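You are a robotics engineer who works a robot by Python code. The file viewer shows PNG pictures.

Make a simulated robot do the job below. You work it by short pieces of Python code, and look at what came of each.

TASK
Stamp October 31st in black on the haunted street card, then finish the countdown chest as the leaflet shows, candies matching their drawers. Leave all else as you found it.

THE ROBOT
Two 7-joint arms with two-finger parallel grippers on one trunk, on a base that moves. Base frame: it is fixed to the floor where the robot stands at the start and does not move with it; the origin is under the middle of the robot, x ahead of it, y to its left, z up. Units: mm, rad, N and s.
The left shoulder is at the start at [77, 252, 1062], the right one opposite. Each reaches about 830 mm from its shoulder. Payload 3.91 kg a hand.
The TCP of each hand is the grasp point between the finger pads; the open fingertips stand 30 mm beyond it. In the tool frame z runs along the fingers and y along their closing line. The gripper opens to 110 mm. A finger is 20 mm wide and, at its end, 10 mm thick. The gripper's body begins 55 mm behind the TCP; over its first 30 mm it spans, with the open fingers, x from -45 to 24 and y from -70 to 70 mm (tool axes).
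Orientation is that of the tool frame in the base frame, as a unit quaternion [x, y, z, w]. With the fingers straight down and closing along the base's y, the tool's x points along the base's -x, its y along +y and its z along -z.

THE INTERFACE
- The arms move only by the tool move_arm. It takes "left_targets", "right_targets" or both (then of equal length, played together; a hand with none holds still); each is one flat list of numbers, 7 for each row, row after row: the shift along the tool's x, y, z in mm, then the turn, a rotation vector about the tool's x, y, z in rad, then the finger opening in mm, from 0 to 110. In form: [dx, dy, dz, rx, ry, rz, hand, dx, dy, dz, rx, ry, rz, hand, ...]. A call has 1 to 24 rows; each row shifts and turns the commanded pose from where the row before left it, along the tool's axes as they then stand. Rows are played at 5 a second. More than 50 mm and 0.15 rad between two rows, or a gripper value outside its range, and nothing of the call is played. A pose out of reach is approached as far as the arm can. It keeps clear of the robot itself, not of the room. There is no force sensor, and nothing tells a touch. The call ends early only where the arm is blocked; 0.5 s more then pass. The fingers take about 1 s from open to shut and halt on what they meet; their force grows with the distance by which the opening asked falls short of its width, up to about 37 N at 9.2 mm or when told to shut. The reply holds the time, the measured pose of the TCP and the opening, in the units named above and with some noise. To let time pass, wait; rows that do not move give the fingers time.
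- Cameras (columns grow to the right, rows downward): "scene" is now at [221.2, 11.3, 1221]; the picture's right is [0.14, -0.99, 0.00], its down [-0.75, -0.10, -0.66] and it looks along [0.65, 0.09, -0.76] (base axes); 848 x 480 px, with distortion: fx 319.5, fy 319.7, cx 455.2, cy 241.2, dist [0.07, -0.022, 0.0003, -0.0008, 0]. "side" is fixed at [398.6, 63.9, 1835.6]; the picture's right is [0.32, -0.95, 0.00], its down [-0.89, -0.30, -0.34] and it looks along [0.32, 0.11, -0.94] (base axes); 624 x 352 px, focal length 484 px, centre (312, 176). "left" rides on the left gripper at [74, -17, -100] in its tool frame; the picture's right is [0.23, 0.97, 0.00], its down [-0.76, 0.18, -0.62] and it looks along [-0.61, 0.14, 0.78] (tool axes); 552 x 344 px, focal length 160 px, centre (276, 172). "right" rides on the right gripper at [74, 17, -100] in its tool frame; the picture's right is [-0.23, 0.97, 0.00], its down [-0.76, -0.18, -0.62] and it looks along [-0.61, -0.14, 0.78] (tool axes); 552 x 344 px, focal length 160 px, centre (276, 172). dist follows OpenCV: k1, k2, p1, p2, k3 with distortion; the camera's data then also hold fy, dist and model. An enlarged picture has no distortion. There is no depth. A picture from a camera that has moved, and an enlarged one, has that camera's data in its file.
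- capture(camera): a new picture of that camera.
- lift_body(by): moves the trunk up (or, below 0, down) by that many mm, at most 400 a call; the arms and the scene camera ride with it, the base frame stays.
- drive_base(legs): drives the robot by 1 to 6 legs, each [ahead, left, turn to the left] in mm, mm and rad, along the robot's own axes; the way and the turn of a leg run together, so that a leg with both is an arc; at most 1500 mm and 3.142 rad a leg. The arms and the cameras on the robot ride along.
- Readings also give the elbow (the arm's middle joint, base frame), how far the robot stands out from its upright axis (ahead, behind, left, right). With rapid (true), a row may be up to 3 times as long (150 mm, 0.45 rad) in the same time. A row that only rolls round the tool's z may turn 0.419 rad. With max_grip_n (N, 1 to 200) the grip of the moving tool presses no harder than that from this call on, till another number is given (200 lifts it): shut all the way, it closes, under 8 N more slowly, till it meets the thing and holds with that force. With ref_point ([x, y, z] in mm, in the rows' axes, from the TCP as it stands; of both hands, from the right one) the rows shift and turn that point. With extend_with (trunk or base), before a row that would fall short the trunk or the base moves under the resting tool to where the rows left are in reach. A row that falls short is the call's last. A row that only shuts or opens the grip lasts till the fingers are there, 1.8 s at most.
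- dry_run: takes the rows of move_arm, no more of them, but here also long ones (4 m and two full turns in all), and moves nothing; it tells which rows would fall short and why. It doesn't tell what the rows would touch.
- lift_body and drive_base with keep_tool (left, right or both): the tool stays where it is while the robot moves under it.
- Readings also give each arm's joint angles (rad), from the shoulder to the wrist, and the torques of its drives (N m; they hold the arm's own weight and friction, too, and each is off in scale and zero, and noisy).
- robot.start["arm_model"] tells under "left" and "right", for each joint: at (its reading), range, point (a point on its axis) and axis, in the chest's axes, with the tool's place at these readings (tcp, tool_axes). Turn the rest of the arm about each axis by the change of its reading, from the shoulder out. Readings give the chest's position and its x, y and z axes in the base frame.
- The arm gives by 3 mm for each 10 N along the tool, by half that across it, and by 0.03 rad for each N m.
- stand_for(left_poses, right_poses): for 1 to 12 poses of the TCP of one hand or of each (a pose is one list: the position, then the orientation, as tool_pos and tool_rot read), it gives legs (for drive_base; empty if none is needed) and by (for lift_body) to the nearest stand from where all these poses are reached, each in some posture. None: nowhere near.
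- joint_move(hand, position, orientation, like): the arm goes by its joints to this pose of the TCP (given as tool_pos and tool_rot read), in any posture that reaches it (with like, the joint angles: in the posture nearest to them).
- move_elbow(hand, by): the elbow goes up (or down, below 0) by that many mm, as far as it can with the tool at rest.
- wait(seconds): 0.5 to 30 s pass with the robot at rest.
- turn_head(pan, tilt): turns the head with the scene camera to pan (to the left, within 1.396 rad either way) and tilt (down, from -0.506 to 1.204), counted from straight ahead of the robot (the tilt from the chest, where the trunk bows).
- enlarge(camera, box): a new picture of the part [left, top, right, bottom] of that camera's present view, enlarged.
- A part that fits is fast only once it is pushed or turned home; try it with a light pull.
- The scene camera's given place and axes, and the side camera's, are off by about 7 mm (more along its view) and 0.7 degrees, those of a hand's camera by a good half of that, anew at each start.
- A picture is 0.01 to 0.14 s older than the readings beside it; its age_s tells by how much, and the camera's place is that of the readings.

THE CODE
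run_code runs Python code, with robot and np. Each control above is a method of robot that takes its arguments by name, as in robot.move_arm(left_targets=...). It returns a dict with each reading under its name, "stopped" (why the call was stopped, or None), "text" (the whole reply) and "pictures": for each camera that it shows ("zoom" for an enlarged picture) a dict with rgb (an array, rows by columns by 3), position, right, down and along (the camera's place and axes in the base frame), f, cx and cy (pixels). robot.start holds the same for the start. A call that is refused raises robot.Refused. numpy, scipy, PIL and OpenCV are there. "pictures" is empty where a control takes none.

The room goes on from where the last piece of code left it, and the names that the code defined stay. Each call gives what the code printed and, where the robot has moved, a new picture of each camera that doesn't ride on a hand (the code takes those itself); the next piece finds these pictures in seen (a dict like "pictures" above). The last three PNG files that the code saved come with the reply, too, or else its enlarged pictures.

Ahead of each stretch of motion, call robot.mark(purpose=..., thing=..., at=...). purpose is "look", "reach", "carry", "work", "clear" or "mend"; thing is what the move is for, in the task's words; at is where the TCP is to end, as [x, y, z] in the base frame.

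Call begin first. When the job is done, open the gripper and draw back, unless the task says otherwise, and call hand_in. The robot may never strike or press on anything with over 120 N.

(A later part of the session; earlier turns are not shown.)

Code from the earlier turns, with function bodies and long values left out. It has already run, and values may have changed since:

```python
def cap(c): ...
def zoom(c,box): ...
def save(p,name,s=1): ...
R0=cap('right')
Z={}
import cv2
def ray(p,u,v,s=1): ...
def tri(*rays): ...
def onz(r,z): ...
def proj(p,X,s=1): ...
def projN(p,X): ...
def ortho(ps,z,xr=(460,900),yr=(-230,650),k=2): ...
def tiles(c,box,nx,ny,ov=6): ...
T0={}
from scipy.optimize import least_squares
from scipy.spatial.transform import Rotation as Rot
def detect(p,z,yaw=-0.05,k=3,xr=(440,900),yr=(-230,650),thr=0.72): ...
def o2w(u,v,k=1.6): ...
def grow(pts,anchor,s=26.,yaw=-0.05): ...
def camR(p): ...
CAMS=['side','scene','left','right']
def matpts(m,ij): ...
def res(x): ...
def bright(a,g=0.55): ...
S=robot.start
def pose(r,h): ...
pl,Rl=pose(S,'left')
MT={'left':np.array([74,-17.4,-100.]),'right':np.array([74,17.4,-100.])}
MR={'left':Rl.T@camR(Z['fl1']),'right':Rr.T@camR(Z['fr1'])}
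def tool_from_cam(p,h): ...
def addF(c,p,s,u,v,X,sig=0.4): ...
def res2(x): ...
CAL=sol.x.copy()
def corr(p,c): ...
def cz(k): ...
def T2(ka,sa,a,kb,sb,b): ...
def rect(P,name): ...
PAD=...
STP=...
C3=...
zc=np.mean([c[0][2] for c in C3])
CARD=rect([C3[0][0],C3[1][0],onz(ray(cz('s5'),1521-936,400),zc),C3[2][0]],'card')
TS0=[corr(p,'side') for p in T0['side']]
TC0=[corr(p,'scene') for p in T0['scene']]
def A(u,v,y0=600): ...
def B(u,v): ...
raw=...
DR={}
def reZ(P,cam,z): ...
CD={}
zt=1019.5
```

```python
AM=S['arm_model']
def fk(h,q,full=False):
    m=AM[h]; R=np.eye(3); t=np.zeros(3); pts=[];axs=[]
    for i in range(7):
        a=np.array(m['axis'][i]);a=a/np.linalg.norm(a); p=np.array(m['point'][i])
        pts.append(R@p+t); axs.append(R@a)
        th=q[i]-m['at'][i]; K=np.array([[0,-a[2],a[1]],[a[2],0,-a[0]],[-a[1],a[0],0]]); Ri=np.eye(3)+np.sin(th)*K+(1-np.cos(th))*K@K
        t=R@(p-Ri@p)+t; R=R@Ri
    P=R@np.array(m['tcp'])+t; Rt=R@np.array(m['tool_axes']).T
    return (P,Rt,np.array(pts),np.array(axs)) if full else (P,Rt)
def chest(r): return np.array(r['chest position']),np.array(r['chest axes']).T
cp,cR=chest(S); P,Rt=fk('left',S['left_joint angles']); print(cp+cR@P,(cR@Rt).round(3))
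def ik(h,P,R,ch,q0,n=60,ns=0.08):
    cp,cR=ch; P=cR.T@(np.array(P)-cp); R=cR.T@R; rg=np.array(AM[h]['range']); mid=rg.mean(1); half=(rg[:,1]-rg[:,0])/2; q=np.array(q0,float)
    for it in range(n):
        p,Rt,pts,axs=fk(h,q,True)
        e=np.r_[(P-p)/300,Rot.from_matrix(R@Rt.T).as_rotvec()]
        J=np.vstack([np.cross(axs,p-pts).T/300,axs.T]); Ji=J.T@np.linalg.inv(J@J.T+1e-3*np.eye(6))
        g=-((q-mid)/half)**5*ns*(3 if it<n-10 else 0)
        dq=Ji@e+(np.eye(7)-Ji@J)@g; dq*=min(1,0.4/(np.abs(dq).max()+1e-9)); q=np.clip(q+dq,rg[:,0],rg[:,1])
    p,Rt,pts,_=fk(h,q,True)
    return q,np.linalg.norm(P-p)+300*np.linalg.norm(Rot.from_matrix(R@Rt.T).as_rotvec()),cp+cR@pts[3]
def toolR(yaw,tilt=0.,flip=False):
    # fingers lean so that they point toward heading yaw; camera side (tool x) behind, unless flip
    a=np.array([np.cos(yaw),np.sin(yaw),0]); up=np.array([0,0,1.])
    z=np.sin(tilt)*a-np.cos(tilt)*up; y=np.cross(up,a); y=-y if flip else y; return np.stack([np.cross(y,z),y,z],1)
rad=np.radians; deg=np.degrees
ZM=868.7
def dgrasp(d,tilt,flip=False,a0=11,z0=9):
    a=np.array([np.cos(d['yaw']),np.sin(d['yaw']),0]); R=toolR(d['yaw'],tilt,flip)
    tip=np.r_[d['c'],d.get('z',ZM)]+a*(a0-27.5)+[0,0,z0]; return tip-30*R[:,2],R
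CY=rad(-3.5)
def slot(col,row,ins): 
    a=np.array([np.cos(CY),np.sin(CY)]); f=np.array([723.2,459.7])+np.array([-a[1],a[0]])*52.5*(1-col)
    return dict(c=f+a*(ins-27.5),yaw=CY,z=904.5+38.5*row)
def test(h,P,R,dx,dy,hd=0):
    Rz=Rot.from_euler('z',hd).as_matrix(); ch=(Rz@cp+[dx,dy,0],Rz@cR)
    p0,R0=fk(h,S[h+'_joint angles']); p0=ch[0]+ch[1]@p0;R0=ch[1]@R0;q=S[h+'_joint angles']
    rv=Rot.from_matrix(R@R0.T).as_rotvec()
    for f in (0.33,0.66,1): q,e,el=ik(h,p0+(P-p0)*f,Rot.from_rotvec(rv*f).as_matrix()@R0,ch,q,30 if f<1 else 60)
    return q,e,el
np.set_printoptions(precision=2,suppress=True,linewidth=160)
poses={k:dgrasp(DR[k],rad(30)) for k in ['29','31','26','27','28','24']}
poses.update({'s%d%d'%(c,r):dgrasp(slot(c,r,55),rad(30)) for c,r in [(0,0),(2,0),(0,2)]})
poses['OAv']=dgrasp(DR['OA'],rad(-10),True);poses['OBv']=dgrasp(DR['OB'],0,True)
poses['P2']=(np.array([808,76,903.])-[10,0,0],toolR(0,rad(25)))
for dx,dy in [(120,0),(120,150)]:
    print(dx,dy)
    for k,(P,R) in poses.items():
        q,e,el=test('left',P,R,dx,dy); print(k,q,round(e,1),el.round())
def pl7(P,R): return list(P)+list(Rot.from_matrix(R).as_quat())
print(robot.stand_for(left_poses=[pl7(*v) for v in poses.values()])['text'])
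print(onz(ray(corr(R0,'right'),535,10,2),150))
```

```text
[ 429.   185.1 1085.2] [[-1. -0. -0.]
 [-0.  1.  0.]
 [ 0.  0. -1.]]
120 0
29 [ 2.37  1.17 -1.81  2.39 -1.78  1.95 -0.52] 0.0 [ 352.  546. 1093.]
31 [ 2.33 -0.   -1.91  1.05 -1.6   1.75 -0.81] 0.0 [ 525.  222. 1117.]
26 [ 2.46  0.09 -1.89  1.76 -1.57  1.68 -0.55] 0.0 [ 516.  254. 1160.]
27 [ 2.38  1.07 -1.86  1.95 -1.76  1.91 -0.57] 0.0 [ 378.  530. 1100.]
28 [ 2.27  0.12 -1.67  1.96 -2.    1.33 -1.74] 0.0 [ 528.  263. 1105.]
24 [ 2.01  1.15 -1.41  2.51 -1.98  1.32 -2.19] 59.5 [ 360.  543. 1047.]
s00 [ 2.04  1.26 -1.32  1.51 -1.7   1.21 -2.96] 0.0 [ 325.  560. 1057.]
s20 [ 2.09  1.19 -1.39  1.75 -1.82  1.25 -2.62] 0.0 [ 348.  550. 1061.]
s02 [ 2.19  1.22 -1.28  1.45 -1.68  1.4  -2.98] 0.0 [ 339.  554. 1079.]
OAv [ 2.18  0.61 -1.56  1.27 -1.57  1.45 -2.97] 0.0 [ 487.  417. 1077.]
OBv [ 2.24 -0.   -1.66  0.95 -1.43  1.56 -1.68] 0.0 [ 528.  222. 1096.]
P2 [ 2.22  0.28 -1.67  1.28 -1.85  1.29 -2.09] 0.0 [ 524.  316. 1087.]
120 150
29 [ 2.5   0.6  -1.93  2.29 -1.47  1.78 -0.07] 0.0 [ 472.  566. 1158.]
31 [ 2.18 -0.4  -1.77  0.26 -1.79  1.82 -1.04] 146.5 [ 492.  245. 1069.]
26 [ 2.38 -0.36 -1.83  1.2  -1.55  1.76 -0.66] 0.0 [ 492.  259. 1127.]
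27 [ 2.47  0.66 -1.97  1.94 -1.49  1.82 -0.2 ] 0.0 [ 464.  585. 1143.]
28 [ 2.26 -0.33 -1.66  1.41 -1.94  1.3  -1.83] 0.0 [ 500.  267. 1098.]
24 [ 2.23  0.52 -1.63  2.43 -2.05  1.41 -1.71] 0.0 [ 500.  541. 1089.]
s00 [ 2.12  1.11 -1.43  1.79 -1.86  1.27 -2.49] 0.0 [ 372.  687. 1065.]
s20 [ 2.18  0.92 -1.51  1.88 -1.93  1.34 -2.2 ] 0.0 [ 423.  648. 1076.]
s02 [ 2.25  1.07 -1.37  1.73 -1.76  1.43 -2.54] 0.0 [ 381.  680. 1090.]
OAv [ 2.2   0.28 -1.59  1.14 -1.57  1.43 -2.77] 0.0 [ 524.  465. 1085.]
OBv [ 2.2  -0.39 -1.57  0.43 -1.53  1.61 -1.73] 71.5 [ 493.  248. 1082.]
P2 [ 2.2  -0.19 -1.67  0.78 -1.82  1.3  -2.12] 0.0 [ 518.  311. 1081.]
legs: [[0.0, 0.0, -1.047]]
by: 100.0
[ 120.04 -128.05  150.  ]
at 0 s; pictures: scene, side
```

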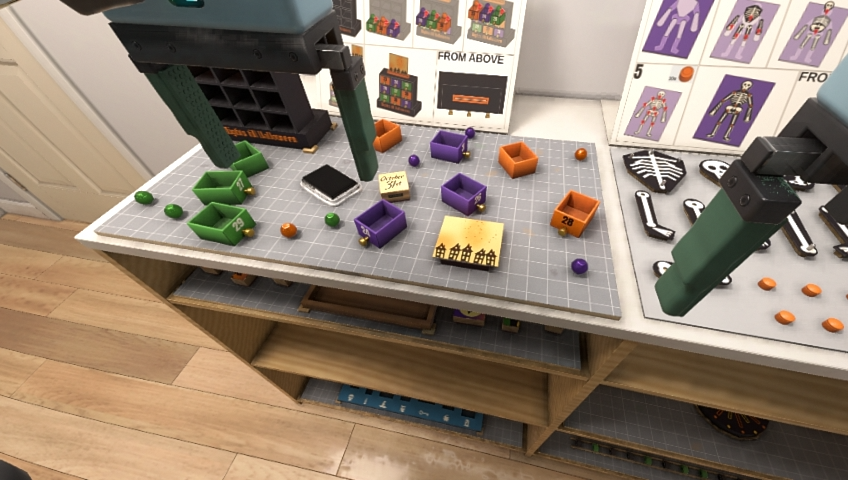

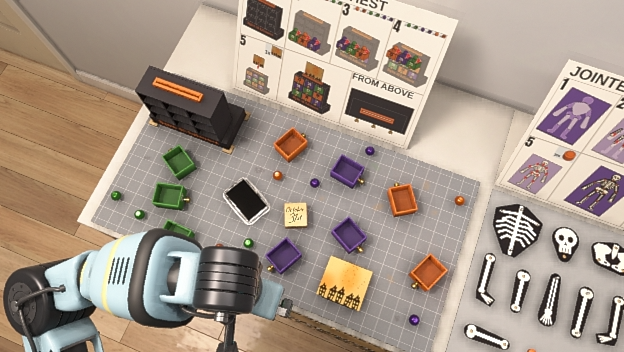

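```python
def family(h,P,R,ch,q0,step=0.08,nmax=70):
    cp_,cR_=ch; Pc=cR_.T@(np.array(P)-cp_); Rc=cR_.T@R; rg=np.array(AM[h]['range']); out=[]
    def fix(q):
        for it in range(25):
            p,Rt,pts,axs=fk(h,q,True); e=np.r_[(Pc-p)/300,Rot.from_matrix(Rc@Rt.T).as_rotvec()]
            J=np.vstack([np.cross(axs,p-pts).T/300,axs.T])
            if np.linalg.norm(e)<1e-3: return q,J,pts
            dq=J.T@np.linalg.solve(J@J.T+1e-4*np.eye(6),e); q=q+dq*min(1,0.3/np.abs(dq).max())
        return None,None,None
    q1,J1,pts=fix(np.array(q0,float))
    if q1 is None: return []
    for sg in (1,-1):
        q,J=q1,J1; n0=np.linalg.svd(J)[2][-1]*sg; seq=[]
        for k in range(nmax):
            n=np.linalg.svd(J)[2][-1]; n*=np.sign(n@n0); n0=n
            q,J,pts=fix(q+n*step)
            if q is None: break
            seq.append((q,np.minimum(q-rg[:,0],rg[:,1]-q).min(),cp_+cR_@pts[3]))
        out=seq[::-1] if sg==1 else out+seq
    return out
def stand(dx,dy,hd=0):
    Rz=Rot.from_euler('z',hd).as_matrix(); return (Rz@cp+[dx,dy,0],Rz@cR)
for k in ['s00','29']:
    q,e,el=test('left',*poses[k],100,30)
    for q,m,el in family('left',*poses[k],stand(100,30),q)[::6]: print(k,q,round(m,2),el.round())
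```

```text
s00 [ 2.42 -0.21  1.84  1.5  -4.49  1.28 -4.55] -1.63 [ 497.  242. 1149.]
s00 [ 2.21 -0.23  1.55  1.5  -4.27  1.49 -4.48] -1.48 [ 507.  235. 1088.]
s00 [ 2.   -0.2   1.26  1.5  -4.04  1.68 -4.36] -1.36 [ 507.  245. 1027.]
s00 [ 1.81 -0.11  0.99  1.5  -3.79  1.84 -4.2 ] -1.2 [498. 271. 972.]
s00 [ 1.66  0.02  0.75  1.5  -3.51  1.94 -4.  ] -1.0 [482. 309. 929.]
s00 [ 1.54  0.18  0.53  1.5  -3.21  1.99 -3.77] -0.77 [460. 356. 901.]
s00 [ 1.45  0.36  0.33  1.49 -2.9   1.97 -3.54] -0.54 [434. 408. 890.]
s00 [ 1.4   0.56  0.11  1.49 -2.6   1.88 -3.33] -0.33 [406. 461. 897.]
s00 [ 1.4   0.77 -0.13  1.49 -2.33  1.74 -3.15] -0.15 [378. 510. 923.]
s00 [ 1.49  0.96 -0.42  1.49 -2.1   1.57 -3.02] -0.02 [355. 547. 963.]
s00 [ 1.67  1.09 -0.77  1.49 -1.93  1.41 -2.94] 0.06 [ 340.  568. 1004.]
s00 [ 1.91  1.17 -1.13  1.49 -1.8   1.28 -2.9 ] 0.1 [ 332.  577. 1040.]
s00 [ 2.22  1.19 -1.56  1.49 -1.68  1.15 -2.88] 0.12 [ 327.  580. 1075.]
s00 [ 2.48  1.18 -1.93  1.49 -1.57  1.04 -2.87] 0.13 [ 325.  578. 1106.]
s00 [ 2.73  1.12 -2.29  1.49 -1.44  0.92 -2.88] 0.12 [ 326.  571. 1140.]
s00 [ 2.92  1.   -2.63  1.49 -1.24  0.76 -2.93] -0.06 [ 331.  554. 1180.]
s00 [ 3.02  0.85 -2.9   1.49 -0.96  0.6  -3.06] -0.33 [ 341.  527. 1220.]
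s00 [ 3.05  0.7  -3.09  1.49 -0.62  0.49 -3.27] -0.52 [ 355.  496. 1247.]
s00 [ 3.05  0.59 -3.22  1.49 -0.27  0.44 -3.53] -0.66 [ 368.  468. 1264.]
s00 [ 3.04  0.48 -3.34  1.49  0.1   0.43 -3.8 ] -0.8 [ 381.  441. 1274.]
s00 [ 3.    0.37 -3.45  1.49  0.46  0.46 -4.07] -1.06 [ 396.  412. 1279.]
s00 [ 2.95  0.25 -3.59  1.49  0.82  0.55 -4.31] -1.3 [ 415.  377. 1277.]
s00 [ 2.86  0.1  -3.78  1.49  1.15  0.7  -4.48] -1.48 [ 439.  334. 1264.]
s00 [ 2.72 -0.05 -4.01  1.5   1.43  0.91 -4.57] -1.57 [ 465.  289. 1232.]
29 [ 1.1  -0.42  0.19  2.32 -4.47  2.11 -2.81] -1.6 [359. 151. 815.]
29 [ 1.07 -0.15  0.04  2.32 -4.28  2.39 -2.69] -1.42 [363. 234. 789.]
29 [ 1.07  0.08 -0.08  2.32 -4.02  2.6  -2.47] -1.16 [365. 307. 788.]
29 [ 1.1   0.25 -0.18  2.32 -3.71  2.72 -2.18] -0.84 [367. 358. 798.]
29 [ 1.12  0.37 -0.25  2.32 -3.37  2.77 -1.87] -0.76 [368. 394. 812.]
29 [ 1.16  0.47 -0.32  2.32 -3.04  2.78 -1.56] -0.77 [369. 424. 828.]
29 [ 1.2   0.57 -0.4   2.32 -2.7   2.74 -1.24] -0.74 [369. 453. 849.]
29 [ 1.28  0.7  -0.52  2.32 -2.39  2.66 -0.95] -0.65 [370. 485. 880.]
29 [ 1.43  0.85 -0.72  2.32 -2.12  2.51 -0.72] -0.5 [370. 518. 926.]
29 [ 1.66  0.97 -1.    2.32 -1.95  2.33 -0.58] -0.32 [370. 542. 980.]
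29 [ 1.93  1.03 -1.32  2.32 -1.84  2.16 -0.51] -0.16 [ 370.  553. 1031.]
29 [ 2.23  1.05 -1.66  2.32 -1.77  2.01 -0.47] -0.0 [ 369.  555. 1078.]
29 [ 2.57  0.99 -2.04  2.32 -1.69  1.82 -0.44] 0.19 [ 368.  546. 1136.]
29 [ 2.83  0.88 -2.36  2.32 -1.61  1.61 -0.42] 0.14 [ 366.  525. 1193.]
29 [ 3.03  0.69 -2.63  2.32 -1.52  1.35 -0.42] -0.07 [ 363.  482. 1255.]
29 [ 3.16  0.43 -2.85  2.32 -1.4   1.06 -0.46] -0.28 [ 360.  413. 1310.]
29 [ 3.22  0.15 -3.02  2.32 -1.24  0.77 -0.55] -0.45 [ 356.  330. 1341.]
29 [ 3.24 -0.09 -3.15  2.32 -1.    0.53 -0.74] -0.58 [ 353.  253. 1345.]
29 [ 3.23 -0.26 -3.24  2.32 -0.69  0.39 -1.01] -0.67 [ 351.  199. 1335.]
29 [ 3.21 -0.38 -3.31  2.32 -0.35  0.33 -1.32] -0.74 [ 350.  164. 1323.]
29 [ 3.19 -0.47 -3.37  2.32 -0.01  0.31 -1.64] -0.8 [ 350.  137. 1309.]
29 [ 3.16 -0.56 -3.43  2.32  0.32  0.33 -1.96] -0.87 [ 349.  112. 1293.]
29 [ 3.12 -0.67 -3.52  2.32  0.66  0.38 -2.27] -0.95 [ 348.   84. 1270.]
29 [ 3.03 -0.81 -3.66  2.32  0.96  0.51 -2.54] -1.1 [ 348.   51. 1233.]
at 0 s; pictures: none, as the robot has not moved
```

```python
Z['d7']=zoom('side',[330,0,470,150]);Z['s7']=zoom('scene',[420,0,545,140])
save(np.concatenate([cv2.resize(Z['d7']['rgb'],None,fx=482/352,fy=482/352,interpolation=cv2.INTER_CUBIC)[:482],Z['s7']['rgb'][:482]],1),'a.png')
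Z['d8']=zoom('side',[150,220,330,352]); save(bright(Z['d8']['rgb'],0.7),'b.png',2)
Z['s8']=zoom('scene',[0,0,400,200]); save(bright(Z['s8']['rgb'],0.7),'c.png',1.5)
```

```text
at 0 s; pictures: a.png, b.png, c.png
```

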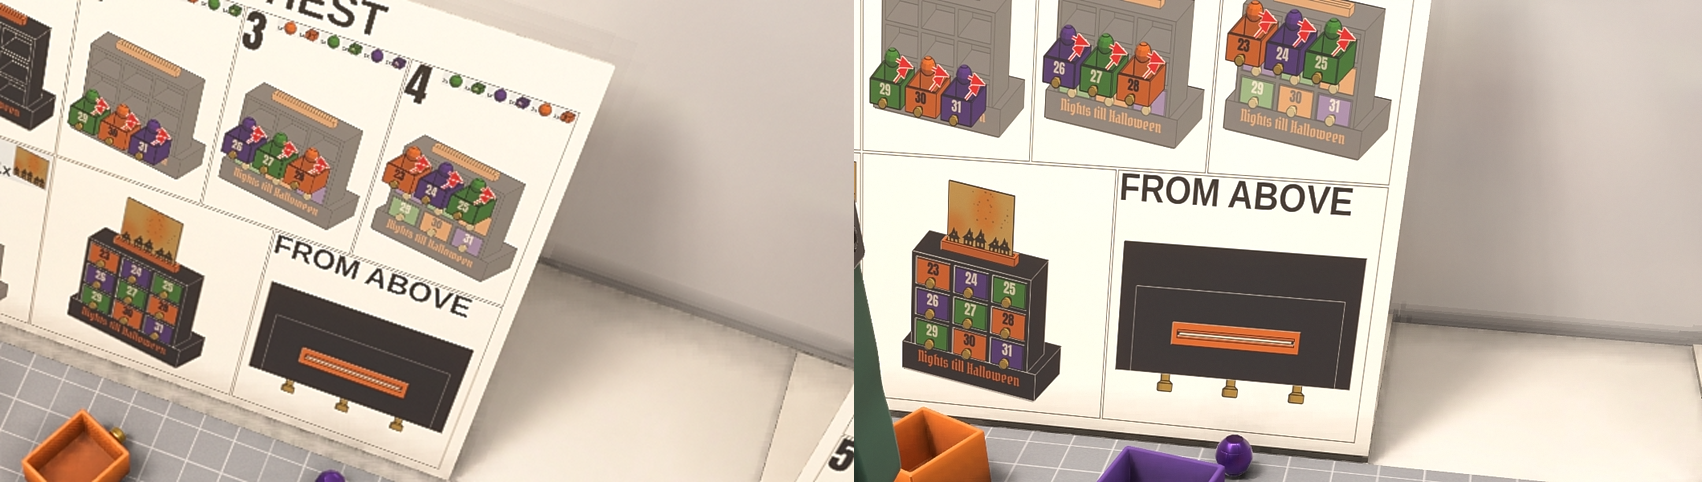

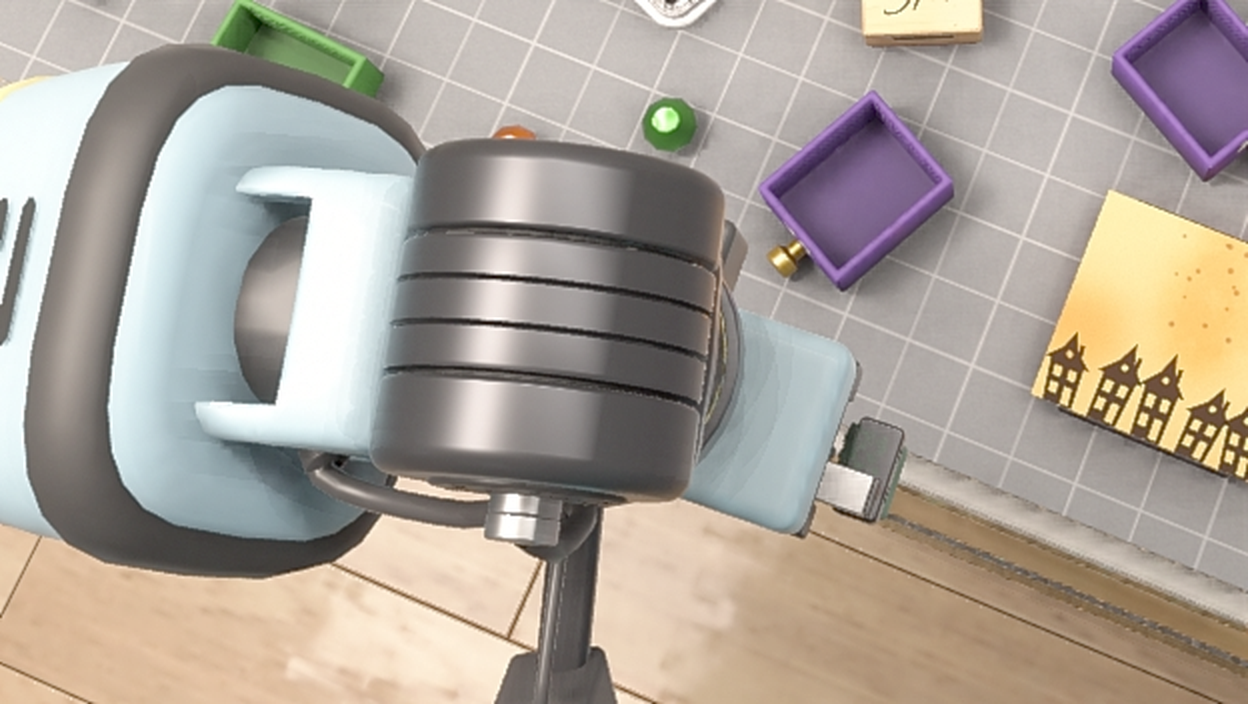

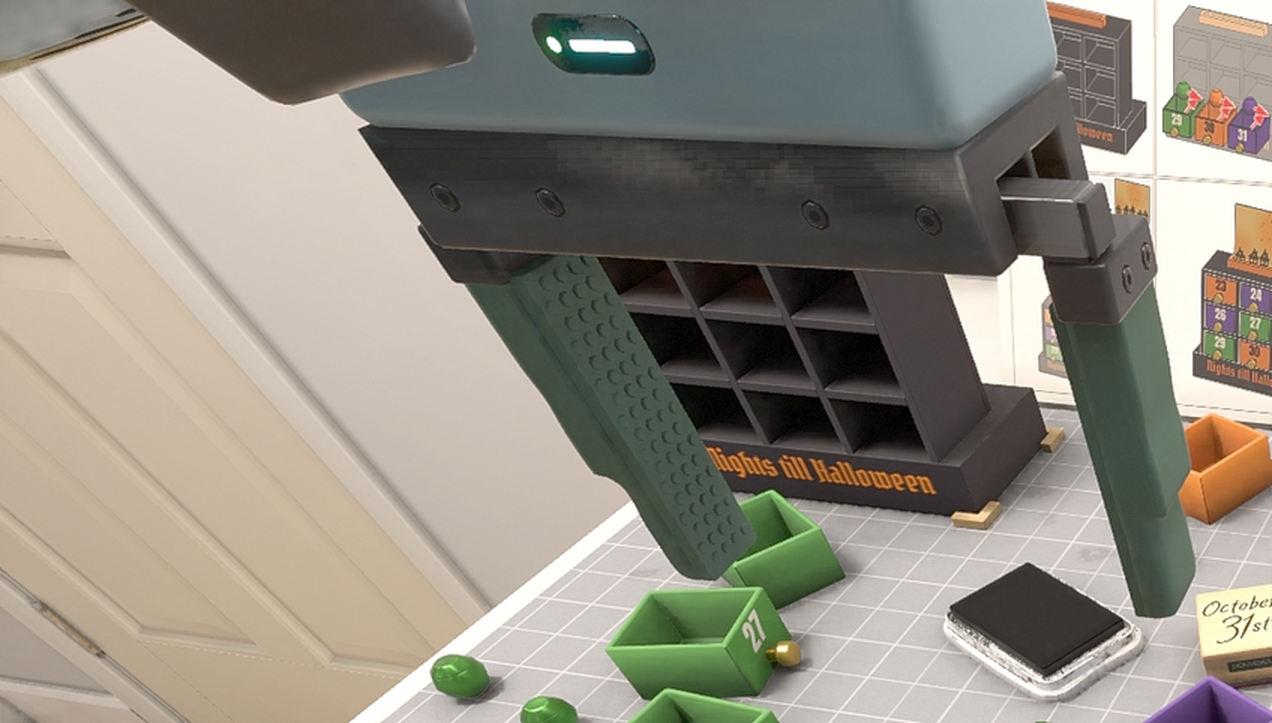

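```python
s=482/352
LP=[]
for a,b in [((1368-854,457),(455,477)),((1389-854,186),(504,304)),((1102-854,417),(232,394)),((1116-854,169),(273,228)),((1207-854,172),(351,254))]:
    X,e=T2('s7',1,a,'d7',s,b); print(X,e); LP.append(X)
for uv in [(1000,275),(955,150),(358,127),(440,247)]:
    o,d=ray(cz('s8'),*uv,1.5); X=o+d*((pl[0]-24)-o[0])/d[0]; print('body',Rl.T@(X-pl))
def best(h,P,R,ch,seeds):
    b=(-9,None)
    for q0 in seeds:
        q,e,el=ik(h,P,R,ch,q0,50)
        rg=np.array(AM[h]['range']); m=np.minimum(q-rg[:,0],rg[:,1]-q).min() if e<2 else -e/100
        if m>b[0]: b=(m,q)
    return b
def PS(flip):
    p={k:dgrasp(DR[k],rad(28 if k!='24' else 15),flip) for k in ['29','31','26','27','28','24']}
    p.update({'s%d%d'%(c,r):dgrasp(slot(c,r,55),rad(28),flip) for c,r in [(0,0),(2,0),(0,2)]})
    p['G1']=(np.array([546,553,903.]),toolR(rad(10),0,flip)); p['P2']=(np.array([798,76,903.]),toolR(rad(-13),rad(25),flip))
    return p
for flip in (False,True):
  for dx,dy,hd in [(60,0,0),(100,0,0),(100,60,0),(100,80,-0.3),(140,100,-0.2),(140,50,0)]:
    r={k:best('left',P,R,stand(dx,dy,hd),[[2.3,0.6,-1.7,1.7,-1.7,1.5,(-1.5 if not flip else 1.5)]]) for k,(P,R) in PS(flip).items()}
    print(flip,dx,dy,hd,{k:round(float(v[0]),2) for k,v in r.items()})
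```

```text
[847.21  -1.09 860.4 ] [1.9, 1.9]
[913.56   5.45 982.96] [0.0, 0.0]
[855.44 159.57 870.2 ] [0.1, 0.1]
[921.55 157.55 982.85] [0.3, 0.3]
[917.45 105.5  984.71] [0.0, 0.0]
body [ 23.89 -56.81 -54.61]
body [ 23.85 -55.75 -73.91]
body [ 23.85  52.11 -73.72]
body [ 23.89  51.98 -54.4 ]
False 60 0 0 {'29': 0.13, '31': 0.19, '26': 0.34, '27': 0.17, '28': 0.53, '24': 0.29, 's00': -0.22, 's20': 0.27, 's02': -0.31, 'G1': 0.19, 'P2': 0.4}
False 100 0 0 {'29': 0.09, '31': 0.27, '26': 0.34, '27': 0.13, '28': 0.52, '24': 0.15, 's00': 0.01, 's20': 0.34, 's02': -0.07, 'G1': 0.22, 'P2': 0.58}
False 100 60 0 {'29': 0.14, '31': 0.15, '26': 0.32, '27': 0.15, '28': 0.34, '24': 0.2, 's00': 0.2, 's20': 0.51, 's02': 0.16, 'G1': 0.33, 'P2': 0.52}
False 100 80 -0.3 {'29': -0.28, '31': 0.24, '26': 0.29, '27': -0.15, '28': 0.6, '24': -0.31, 's00': 0.25, 's20': 0.52, 's02': 0.21, 'G1': 0.37, 'P2': 0.7}
False 140 100 -0.2 {'29': -0.46, '31': 0.24, '26': 0.31, '27': 0.01, '28': 0.43, '24': -0.35, 's00': 0.37, 's20': 0.43, 's02': 0.33, 'G1': 0.37, 'P2': 0.7}
False 140 50 0 {'29': 0.06, '31': 0.25, '26': 0.32, '27': 0.11, '28': 0.36, '24': 0.05, 's00': 0.22, 's20': 0.55, 's02': 0.19, 'G1': 0.35, 'P2': 0.63}
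True 60 0 0 {'29': 0.12, '31': 0.19, '26': 0.33, '27': 0.16, '28': 0.53, '24': 0.29, 's00': 0.76, 's20': 0.73, 's02': 0.61, 'G1': 0.33, 'P2': 0.56}
True 100 0 0 {'29': 0.08, '31': 0.27, '26': 0.33, '27': 0.12, '28': 0.53, '24': 0.15, 's00': 0.75, 's20': 0.71, 's02': 0.58, 'G1': 0.33, 'P2': 0.68}
True 100 60 0 {'29': 0.13, '31': 0.15, '26': 0.32, '27': 0.14, '28': 0.35, '24': 0.2, 's00': 0.73, 's20': 0.68, 's02': 0.57, 'G1': 0.33, 'P2': 0.52}
True 100 80 -0.3 {'29': -0.29, '31': 0.25, '26': 0.27, '27': -0.16, '28': 0.59, '24': -0.31, 's00': 0.72, 's20': 0.52, 's02': 0.54, 'G1': 0.5, 'P2': 0.68}
True 140 100 -0.2 {'29': -0.3, '31': 0.25, '26': 0.24, '27': 0.01, '28': 0.43, '24': -0.34, 's00': 0.59, 's20': 0.43, 's02': 0.5, 'G1': 0.37, 'P2': 0.67}
True 140 50 0 {'29': 0.06, '31': 0.25, '26': 0.34, '27': 0.1, '28': 0.36, '24': 0.05, 's00': 0.72, 's20': 0.64, 's02': 0.54, 'G1': 0.35, 'P2': 0.64}
at 0 s; pictures: none, as the robot has not moved
```

```python
robot.mark(purpose='reach',thing='stamp',at=[530,245,1086])
r=robot.drive_base(legs=[[100,60,0]]); print(r['text'])
r=robot.turn_head(pan=0.38,tilt=0.78); print(r['text'])
LAST=r
T1={'left':tiles('left',[60,30,500,230],3,2),'scene':tiles('scene',[100,100,848,420],4,2)}
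print(tool_from_cam(T1['left'][0],'left'))
```

```text
clock: 1.6
left_tool_pos: [530.0, 247.3, 1085.3]
left_tool_rot: [-0.001, 1.0, 0.0, 0.001]
left_opening: 109.4
left_joint angles: [2.358, 0.698, -1.168, 1.918, -1.19, 2.011, -1.799]
left_joint torques: [14.62, -1.04, 7.2, -2.0, 0.12, 0.01, -0.02]
left_elbow: [440.5, 502.2, 1133.3]
right_tool_pos: [438.9, -80.6, 1084.9]
right_tool_rot: [-0.001, 1.0, 0.0, 0.0]
right_opening: 110.2
right_joint angles: [2.316, 0.579, -1.0, 2.166, -1.026, 2.011, -1.386]
right_joint torques: [14.12, -0.67, 5.82, -3.3, 0.06, 0.07, -0.07]
right_elbow: [464.0, -353.9, 1131.8]
trunk travel left (down, up): [-325.0, 189.0]
robot x, y, heading: [98.6, 59.7, 0.007]
stands out: [475.0, 311.0, 519.0, 488.0]
chest position: [161.1, 61.2, 1073.5]
chest axes: [[0.8453, 0.0013, -0.5342], [-0.0018, 1.0, -0.0004], [0.5342, 0.0013, 0.8453]]
head pan, tilt: [0.136, 0.855]
clock: 2.7
left_tool_pos: [529.7, 247.1, 1085.7]
left_tool_rot: [-0.001, 1.0, 0.0, 0.001]
left_opening: 109.4
left_joint angles: [2.358, 0.698, -1.168, 1.918, -1.19, 2.011, -1.799]
left_joint torques: [14.44, -1.08, 7.18, -1.87, 0.07, 0.0, 0.0]
left_elbow: [440.5, 502.2, 1133.3]
right_tool_pos: [438.5, -80.8, 1085.1]
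right_tool_rot: [-0.001, 1.0, 0.0, 0.0]
right_opening: 110.2
right_joint angles: [2.316, 0.579, -1.0, 2.166, -1.025, 2.011, -1.386]
right_joint torques: [14.31, -0.39, 5.76, -2.53, 0.04, 0.03, -0.05]
right_elbow: [464.7, -355.3, 1128.0]
trunk travel left (down, up): [-325.0, 189.0]
robot x, y, heading: [98.9, 59.9, 0.007]
stands out: [474.0, 311.0, 518.0, 489.0]
chest position: [160.7, 61.0, 1073.5]
chest axes: [[0.8457, 0.0015, -0.5336], [-0.0017, 1.0, 0.0], [0.5336, 0.0009, 0.8457]]
head pan, tilt: [0.379, 0.778]
(array([ 531.8 ,  246.45, 1085.77]), array([[-1., -0.,  0.],
       [-0.,  1.,  0.],
       [-0.,  0., -1.]]))
at 3 s; pictures: scene, side, 074_zoom.png, 075_zoom.png, 076_zoom.png
```

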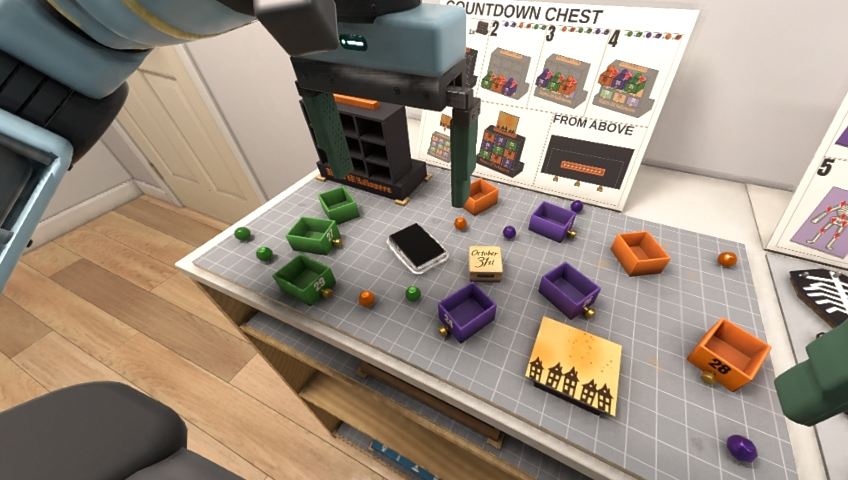

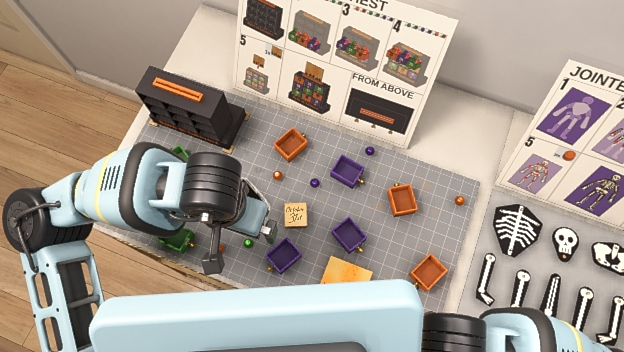

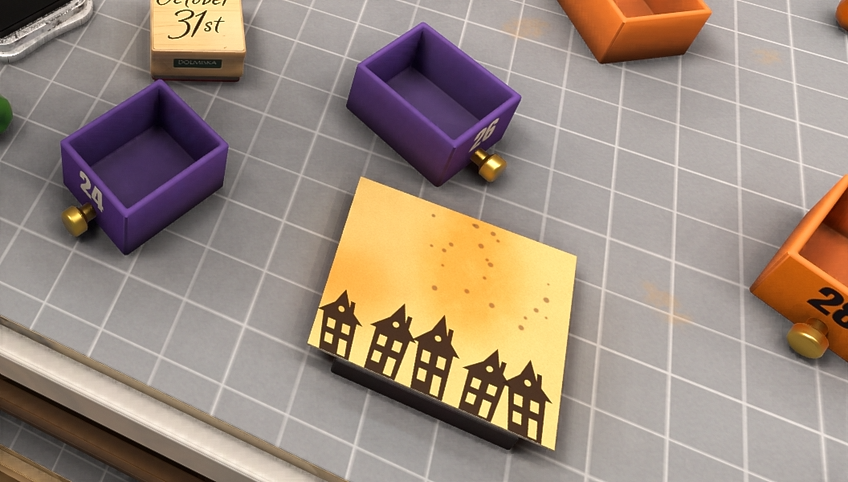

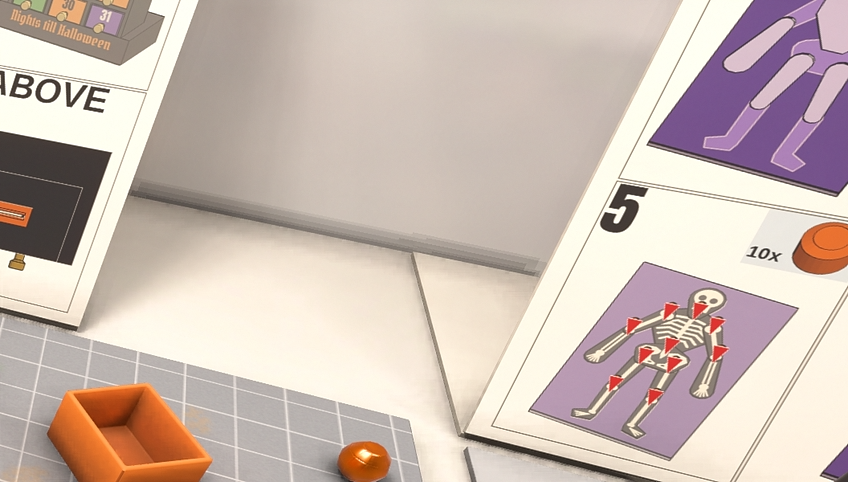

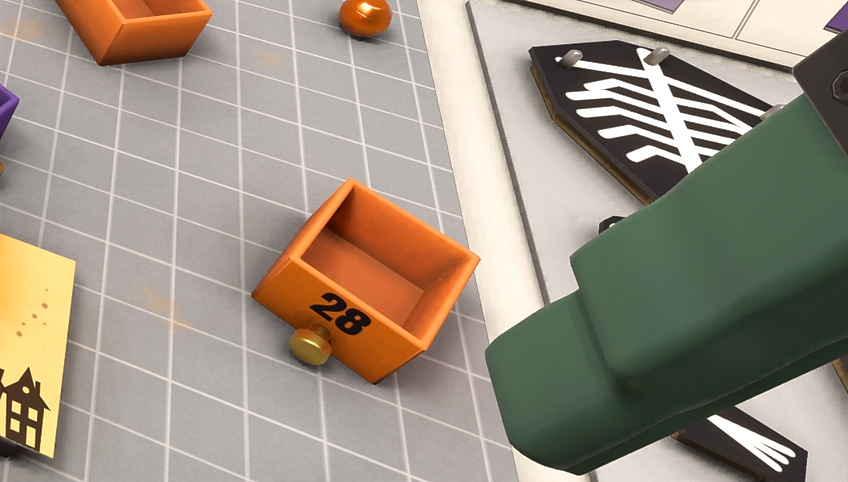

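```python
def lattice(pts,m=None):
    x0,y0,z0,yaw,s=CAL[:5]; Rm=np.array([[np.cos(yaw),np.sin(yaw)],[-np.sin(yaw),np.cos(yaw)]])
    return ((pts[:,:2]-[x0,y0])@Rm.T)/s
VIEWS=[]
def loc(c,ps,keep=True,verbose=True,k=3):
    # refine the camera pose on the mat's grid; returns the pictures with the refined pose
    qs=[corr(p,c) for p in ps]; IJ=[];DD=[]
    for q in qs:
        d=detect(q,CAL[2],yaw=CAL[3],k=k,xr=(450,870),yr=(-190,590))
        if not len(d): continue
        l=lattice(d); m=np.abs(l-np.round(l)).max(1)<0.3
        v=(d[m]-q['position'])@camR(q); DD.append(v/np.linalg.norm(v,axis=1)[:,None]); IJ.append(np.round(l[m]))
    if not IJ or sum(map(len,IJ))<8: print('loc: too few'); return qs
    IJ=np.concatenate(IJ);DD=np.concatenate(DD);X=matpts(CAL[:5],IJ);p0=qs[0]['position'];R0=camR(qs[0])
    def f(e,m):
        v=(X[m]-p0-e[:3])@(R0@Rot.from_rotvec(e[3:]).as_matrix()); n=np.linalg.norm(v,axis=1)[:,None]
        return np.r_[((v/n-DD[m])*n/0.1).ravel(),e[:3]/2,e[3:]/0.005]
    m=np.ones(len(X),bool); s=least_squares(f,np.zeros(6),args=(m,),loss='soft_l1',x_scale='jac')
    m=np.linalg.norm(f(s.x,m)[:-6].reshape(-1,3),axis=1)<4; s=least_squares(f,s.x,args=(m,),x_scale='jac')
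    R=R0@Rot.from_rotvec(s.x[3:]).as_matrix()
    for q in qs: q['position']=p0+s.x[:3]; q['right'],q['down'],q['along']=R.T
    if verbose: print('loc',c,m.sum(),'/',len(m),'shift',s.x[:3].round(2),'rot mrad',(R0@s.x[3:]*1000).round(1),'rms',round(np.std(s.fun[:-6])*0.1,3))
    if keep: VIEWS.append(dict(c=c,pos=np.array(ps[0]['position']),R=camR(ps[0]),ij=IJ[m],dirs=DD[m],tool=pose(LAST,c) if c in MT else None))
    return qs
def tool_vis(q,h):
    e=CAL[5+6*CAMS.index(h):][:6]; R0=camR(q)@Rot.from_rotvec(e[3:]).as_matrix().T; p0=q['position']-R0@e[:3]
    Rt=R0@MR[h].T; return p0-Rt@MT[h],Rt
Q1=loc('left',T1['left']); print(tool_vis(Q1[0],'left')[0]); Q1s=loc('scene',T1['scene'])

# ---- poses: (x,y,z of the TCP, yaw, tilt, roll, opening)
def PR(w): return np.array(w[:3],float),toolR(w[3],w[4])@Rot.from_rotvec([w[5],0,0]).as_matrix()
def W(tip,yaw,tilt=0,op=60,roll=0):
    w=np.r_[tip,yaw,tilt,roll,op]; return w        # given by the fingertips' middle
def tcp(w):
    p,R=PR(w); return p-30*R[:,2],R
CMD={h:pose(LAST,h) for h in MT}
CMD['left']=(np.array([530.2,247.1,1085.5]),toolR(0.0018)); CMD['right']=(np.array([438.6,-80.7,1085.0]),toolR(0.0018))
CUR={h:W(CMD[h][0]-[0,0,30],0.0018,0,110) for h in MT}
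def plan(w0,ws,v=36,om=0.135,blend=18):
    # ws: list of (w, speed in mm a row); corners are rounded
    pts=[np.array(w0,float)]+[np.array(w,float) for w,_ in ws]; sp=[s for _,s in ws]
    L=[np.linalg.norm(b[:3]-a[:3]) for a,b in zip(pts,pts[1:])]; D=[];V=[]; start=pts[0]
    for i in range(len(L)):
        a,b=pts[i],pts[i+1]; last=i==len(L)-1
        r=0 if last else min(blend,0.45*L[i],0.45*L[i+1])
        end=b if r<0.5 else b+(a-b)*r/L[i]
        for t in np.linspace(0,1,60)[1:]: D.append(start+(end-start)*t);V.append(sp[i])
        start=end
        if r>=0.5:
            n=b+(pts[i+2]-b)*r/L[i+1]
            for t in np.linspace(0,1,20)[1:]: D.append((1-t)**2*end+2*t*(1-t)*b+t*t*n);V.append(sp[i]*(1-t)+sp[i+1]*t)
            start=n
    D=np.array([pts[0]]+D); PRs=[tcp(w) for w in D]
    dt=[max(np.linalg.norm(b[0]-a[0])/vv,np.arccos(np.clip((np.trace(a[1].T@b[1])-1)/2,-1,1))/om,abs(wb[6]-wa[6])/22,1e-6) for a,b,vv,wa,wb in zip(PRs,PRs[1:],V,D,D[1:])]
    T=np.r_[0,np.cumsum(dt)]; n=max(1,int(np.ceil(T[-1]-0.05)))
    return [np.array([np.interp(t,T,D[:,k]) for k in range(7)]) for t in np.linspace(0,T[-1],n+1)[1:]]
def rows(h,path,c0=None):
    p,R=c0 or CMD[h]; out=[]
    for w in path:
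        p1,R1=tcp(w); out.append(np.r_[R.T@(p1-p),Rot.from_matrix(R.T@R1).as_rotvec(),np.clip(w[6],0,110)]); p,R=p1,R1
    return out
def flat(rs): return [round(float(x),5) for r in rs for x in r]
def report(h):
    p,R=pose(LAST,h); print(h,'t',LAST['clock'],'tcp',p,'err',(p-CMD[h][0]).round(1),'rot err mrad',(Rot.from_matrix(R@CMD[h][1].T).as_rotvec()*1000).round(0),'open',LAST[h+'_opening'],'q',np.array(LAST[h+'_joint angles']),'chest z',LAST['chest position'][2],'stopped',LAST['stopped'])
def play(left=None,right=None,**kw):
    global LAST
    P={h:list(p) for h,p in (('left',left),('right',right)) if p is not None}; n=max(map(len,P.values()))
    for h in P: P[h]+=[P[h][-1]]*(n-len(P[h]))
    nc=int(np.ceil(n/24)); cuts=np.linspace(0,n,nc+1).round().astype(int)
    for i,j in zip(cuts,cuts[1:]):
        LAST=robot.move_arm(**{h+'_targets':flat(rows(h,P[h][i:j])) for h in P},**kw)
        for h in P: CMD[h]=tcp(P[h][j-1]); CUR[h]=P[h][j-1].copy()
        bad=LAST['stopped'] or any(np.linalg.norm(pose(LAST,h)[0]-CMD[h][0])>12 for h in P)
        if bad:
            print(LAST['text']); [report(h) for h in P]; raise RuntimeError('short')
    for h in P: report(h)
def dry(h,path,step=None):
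    step=step or int(np.ceil(len(path)/23)); pp=list(path[step-1::step]); 
    if (len(path))%step: pp.append(path[-1])
    print(robot.dry_run(**{h+'_targets':flat(rows(h,pp))})['text'])
# ---- clearance model
def boxpts(lo,hi,st=7):
    g=np.meshgrid(*[np.linspace(a,b,max(2,int(np.ceil((b-a)/st))+1)) for a,b in zip(lo,hi)],indexing='ij'); P=np.stack(g,-1).reshape(-1,3)
    return P[((np.abs(P-lo)<1e-6)|(np.abs(P-hi)<1e-6)).any(1)]
def handpts(h,op):
    s=-1 if h=='left' else 1; o=op/2
    f=np.concatenate([boxpts([-10,o,8],[10,o+10,30],5),boxpts([-10,o,-55],[10,o+15,8])]); f=np.concatenate([f,f*[1,-1,1]])
    return {'fing':f,'body':np.concatenate([boxpts([-24,-max(56,o+15),-85],[24,max(56,o+15),-55],10),boxpts([-45,-56,-135],[30,56,-70],12),boxpts([-45,-45,-235],[45,45,-135],15)]),'cam':boxpts([52,s*17-24,-135],[102,s*17+24,-85],10)}
OB_={}
def setbox(n,c,yaw,half,z0,z1): OB_[n]=(np.r_[c[:2],(z0+z1)/2],yaw,np.r_[half,(z1-z0)/2])
def setdrawer(k):
    d=DR[k]; a=np.array([np.cos(d['yaw']),np.sin(d['yaw'])]); z=d.get('z',ZM)
    setbox(k,d['c'],d['yaw'],[27.6,22.6],z,z+32); setbox(k+'k',d['c']-a*35,d['yaw'],[7.5,6],z+1.7,z+13.7)
for k in DR: setdrawer(k)
del CD['G3b']
for k in CD: setbox(k,CD[k],0,[10,10],ZM,ZM+20.5)
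ca=np.array([np.cos(CY),np.sin(CY)]); CF=np.array([723.2,459.7])
setbox('chest',CF+ca*31,CY,[31,81],ZM,1020); setbox('cbase',CF+ca*45.5,CY,[45.5,93],ZM,904.4); setbox('holder',CF+ca*28,CY,[9,52],1020,1031)
setbox('pad',PAD.mean(0),rad(59),[47,32],ZM,885.6); setbox('stamp',STP.mean(0),rad(20),[24,22.5],ZM,892.7); setbox('card',CARD.mean(0),rad(-3.6),[40,44],ZM,882)
def sd(P,b):
    c,yaw,hf=b; v=(P-c)@Rot.from_euler('z',yaw).as_matrix(); q=np.abs(v)-hf
    return np.linalg.norm(np.maximum(q,0),axis=1)+np.minimum(q.max(1),0)
def clear(h,path,held=None,skip=(),lim=12,w0=None):
    best={}; path=[CUR[h] if w0 is None else w0]+list(path)
    for i in range(len(path)-1):
      for t in (0.33,0.66,1):
        w=path[i]*(1-t)+path[i+1]*t; p,R=tcp(w); parts=handpts(h,w[6])
        if held is not None: parts['held']=held
        for pn,P in parts.items():
            P=P@R.T+p; ds={n:sd(P,b).min() for n,b in OB_.items() if n not in skip and np.linalg.norm(b[0]-p)<330}
            ds['mat']=P[:,2].min()-ZM; ds['leaflet']=(-((P[:,0]-847-0.055*P[:,1])*0.866-(P[:,2]-866)*0.5)).min()
            for n,d in ds.items():
                if d<best.get((pn,n),(lim,))[0]: best[(pn,n)]=(round(float(d),1),i)
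    print('rows',len(path)-1,'near:',best)
SC=STP.mean(0); SY=rad(20.05)
pL=plan(CUR['left'],[(W([SC[0],SC[1],925],SY,0,64),30)])
pR=plan(CUR['right'],[(W([480,-290,1030],0,0,60),30)])
clear('left',pL); dry('left',pL); dry('right',pR)
```

```text
loc left 181 / 181 shift [ 0.14 -0.66  0.08] rot mrad [-1.4  1.4  0.4] rms 0.045
[ 531.81  245.69 1085.71]
loc scene 317 / 319 shift [ 0.36 -0.56 -0.35] rot mrad [-0.1 -0.3 -0. ] rms 0.043
rows 6 near: {}
every row is in reach
every row is in reach
at 3 s; pictures: scene, side
```

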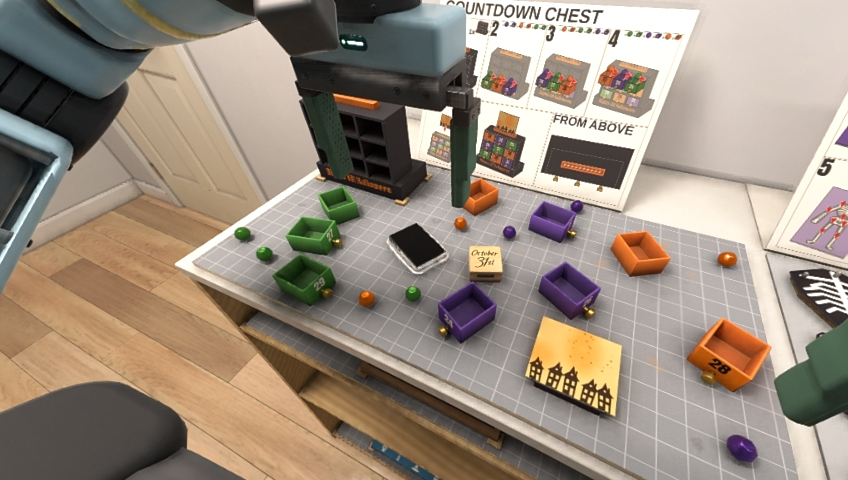

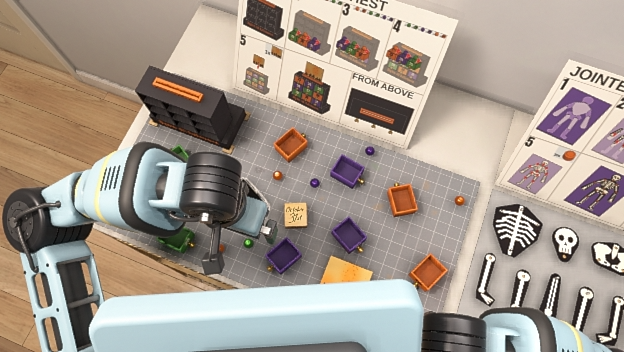

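```python
robot.mark(purpose='reach',thing='stamp',at=[621,181,906])
play(left=pL,right=pR)
def handloc(h,box=[40,0,512,215],nx=3,ny=2):
    ps=tiles(h,box,nx,ny); qs=loc(h,ps); p,R=tool_vis(qs[0],h)
    print(' vis tcp',p,'vis-cmd',(p-CMD[h][0]).round(2),'rot mrad',(Rot.from_matrix(R@CMD[h][1].T).as_rotvec()*1000).round(1)); return qs
QL=handloc('left')
def view(c,qs,box,name,s=2,g=0.75,pts=None):
    z=zoom(c,box); z['position']=qs[0]['position']
    for k in ('right','down','along'): z[k]=qs[0][k]
    im=cv2.resize(bright(z['rgb'],g),None,fx=s,fy=s,interpolation=cv2.INTER_CUBIC)
    if pts is not None:
        for P in pts:
            u,v=proj(z,P,s); cv2.drawMarker(im,(int(round(u)),int(round(v))),(255,0,0),cv2.MARKER_CROSS,9,1)
    if name: save(im,name)
    z['im']=im; return z
z=view('left',QL,[150,60,470,260],'a.png',2.5,pts=list(STP)+list(PAD))
```

```text
left t 4.8 tcp [620.7 179.9 954.3] err [-0.7 -1.1 -0.7] rot err mrad [ 5. -5. -2.] open 63.8 q [ 2.3   0.52 -1.55  1.7  -1.42  1.66 -1.61] chest z 1073.4 stopped None
right t 4.8 tcp [ 480.2 -292.7 1061.2] err [ 0.2 -2.7  1.2] rot err mrad [4. 0. 4.] open 59.9 q [ 2.43  1.26 -1.27  2.11 -1.16  2.01 -2.19] chest z 1073.4 stopped None
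loc left 79 / 79 shift [-0.44 -1.47  0.76] rot mrad [-0.4 -0.4 -0.7] rms 0.034
 vis tcp [621.89 179.08 954.7 ] vis-cmd [ 0.46 -1.95 -0.3 ] rot mrad [ 4.  -5.8 -2.7]
at 5 s; pictures: scene, side, a.png
```

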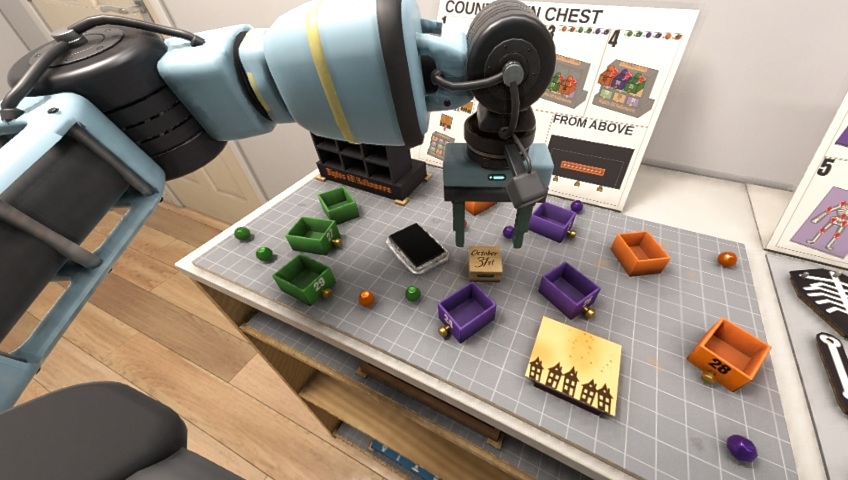

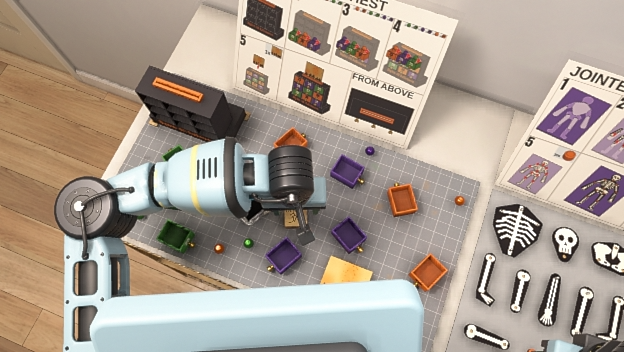

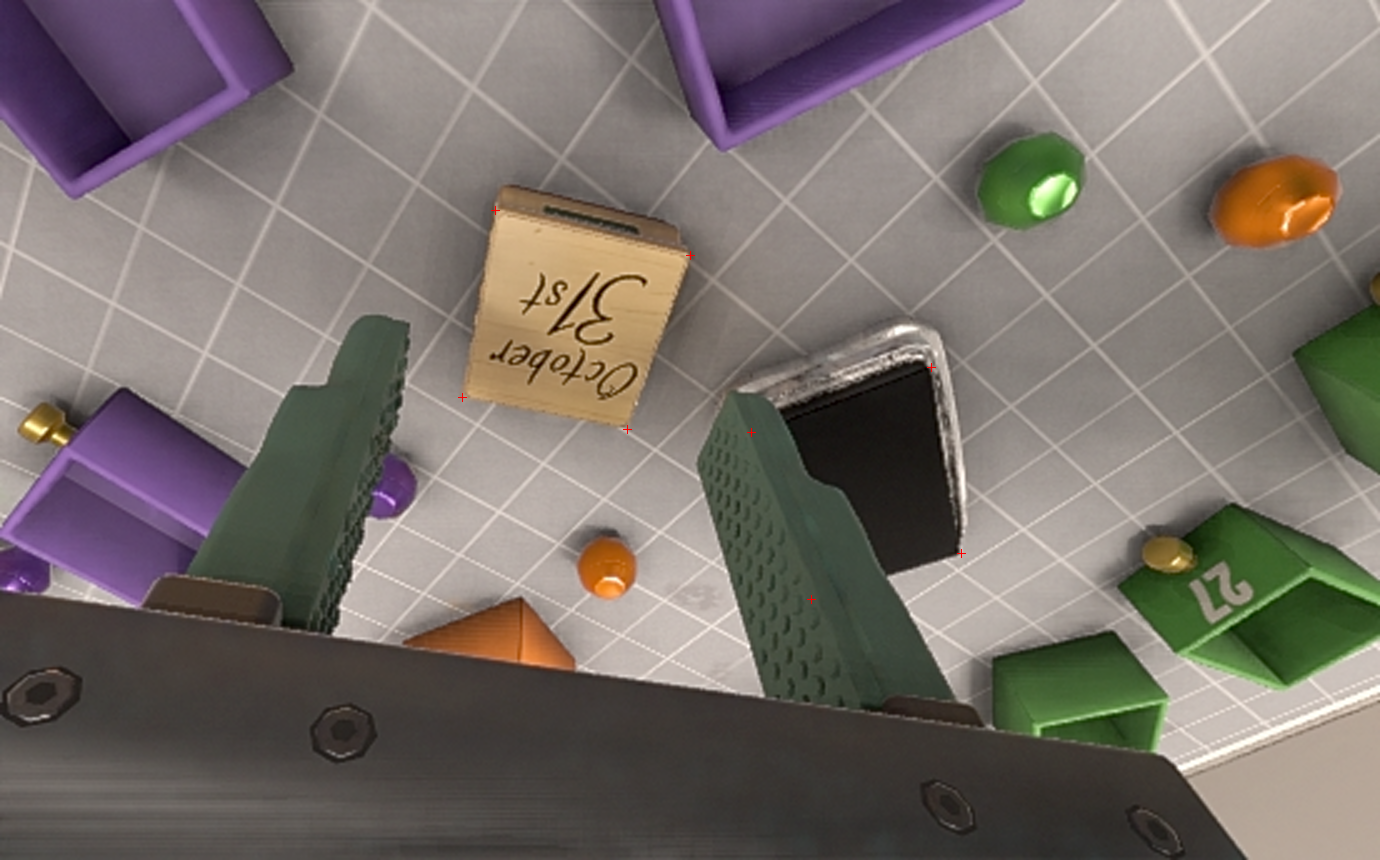

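```python
QS=loc('scene',tiles('scene',[200,170,760,420],3,2))
def tips(h,qs):
    p,R=tool_vis(qs[0],h); o=LAST[h+'_opening']/2
    return [p+R@[x,y,30] for x in (10,-10) for y in (-o,o)]
tp=tips('left',QL)
z1=view('scene',QS,[425,205,567,285],'a.png',2,0.6,tp)
z2=view('left',QL,[215,120,335,195],'b.png',2.5,0.6,tp)
z3=view('scene',QS,[370,215,470,280],'c.png',1.5,0.5)
```

```text
loc scene 200 / 200 shift [ 0.34 -0.78 -0.39] rot mrad [-0.  -0.4 -0. ] rms 0.042
at 5 s; pictures: a.png, b.png, c.png
```

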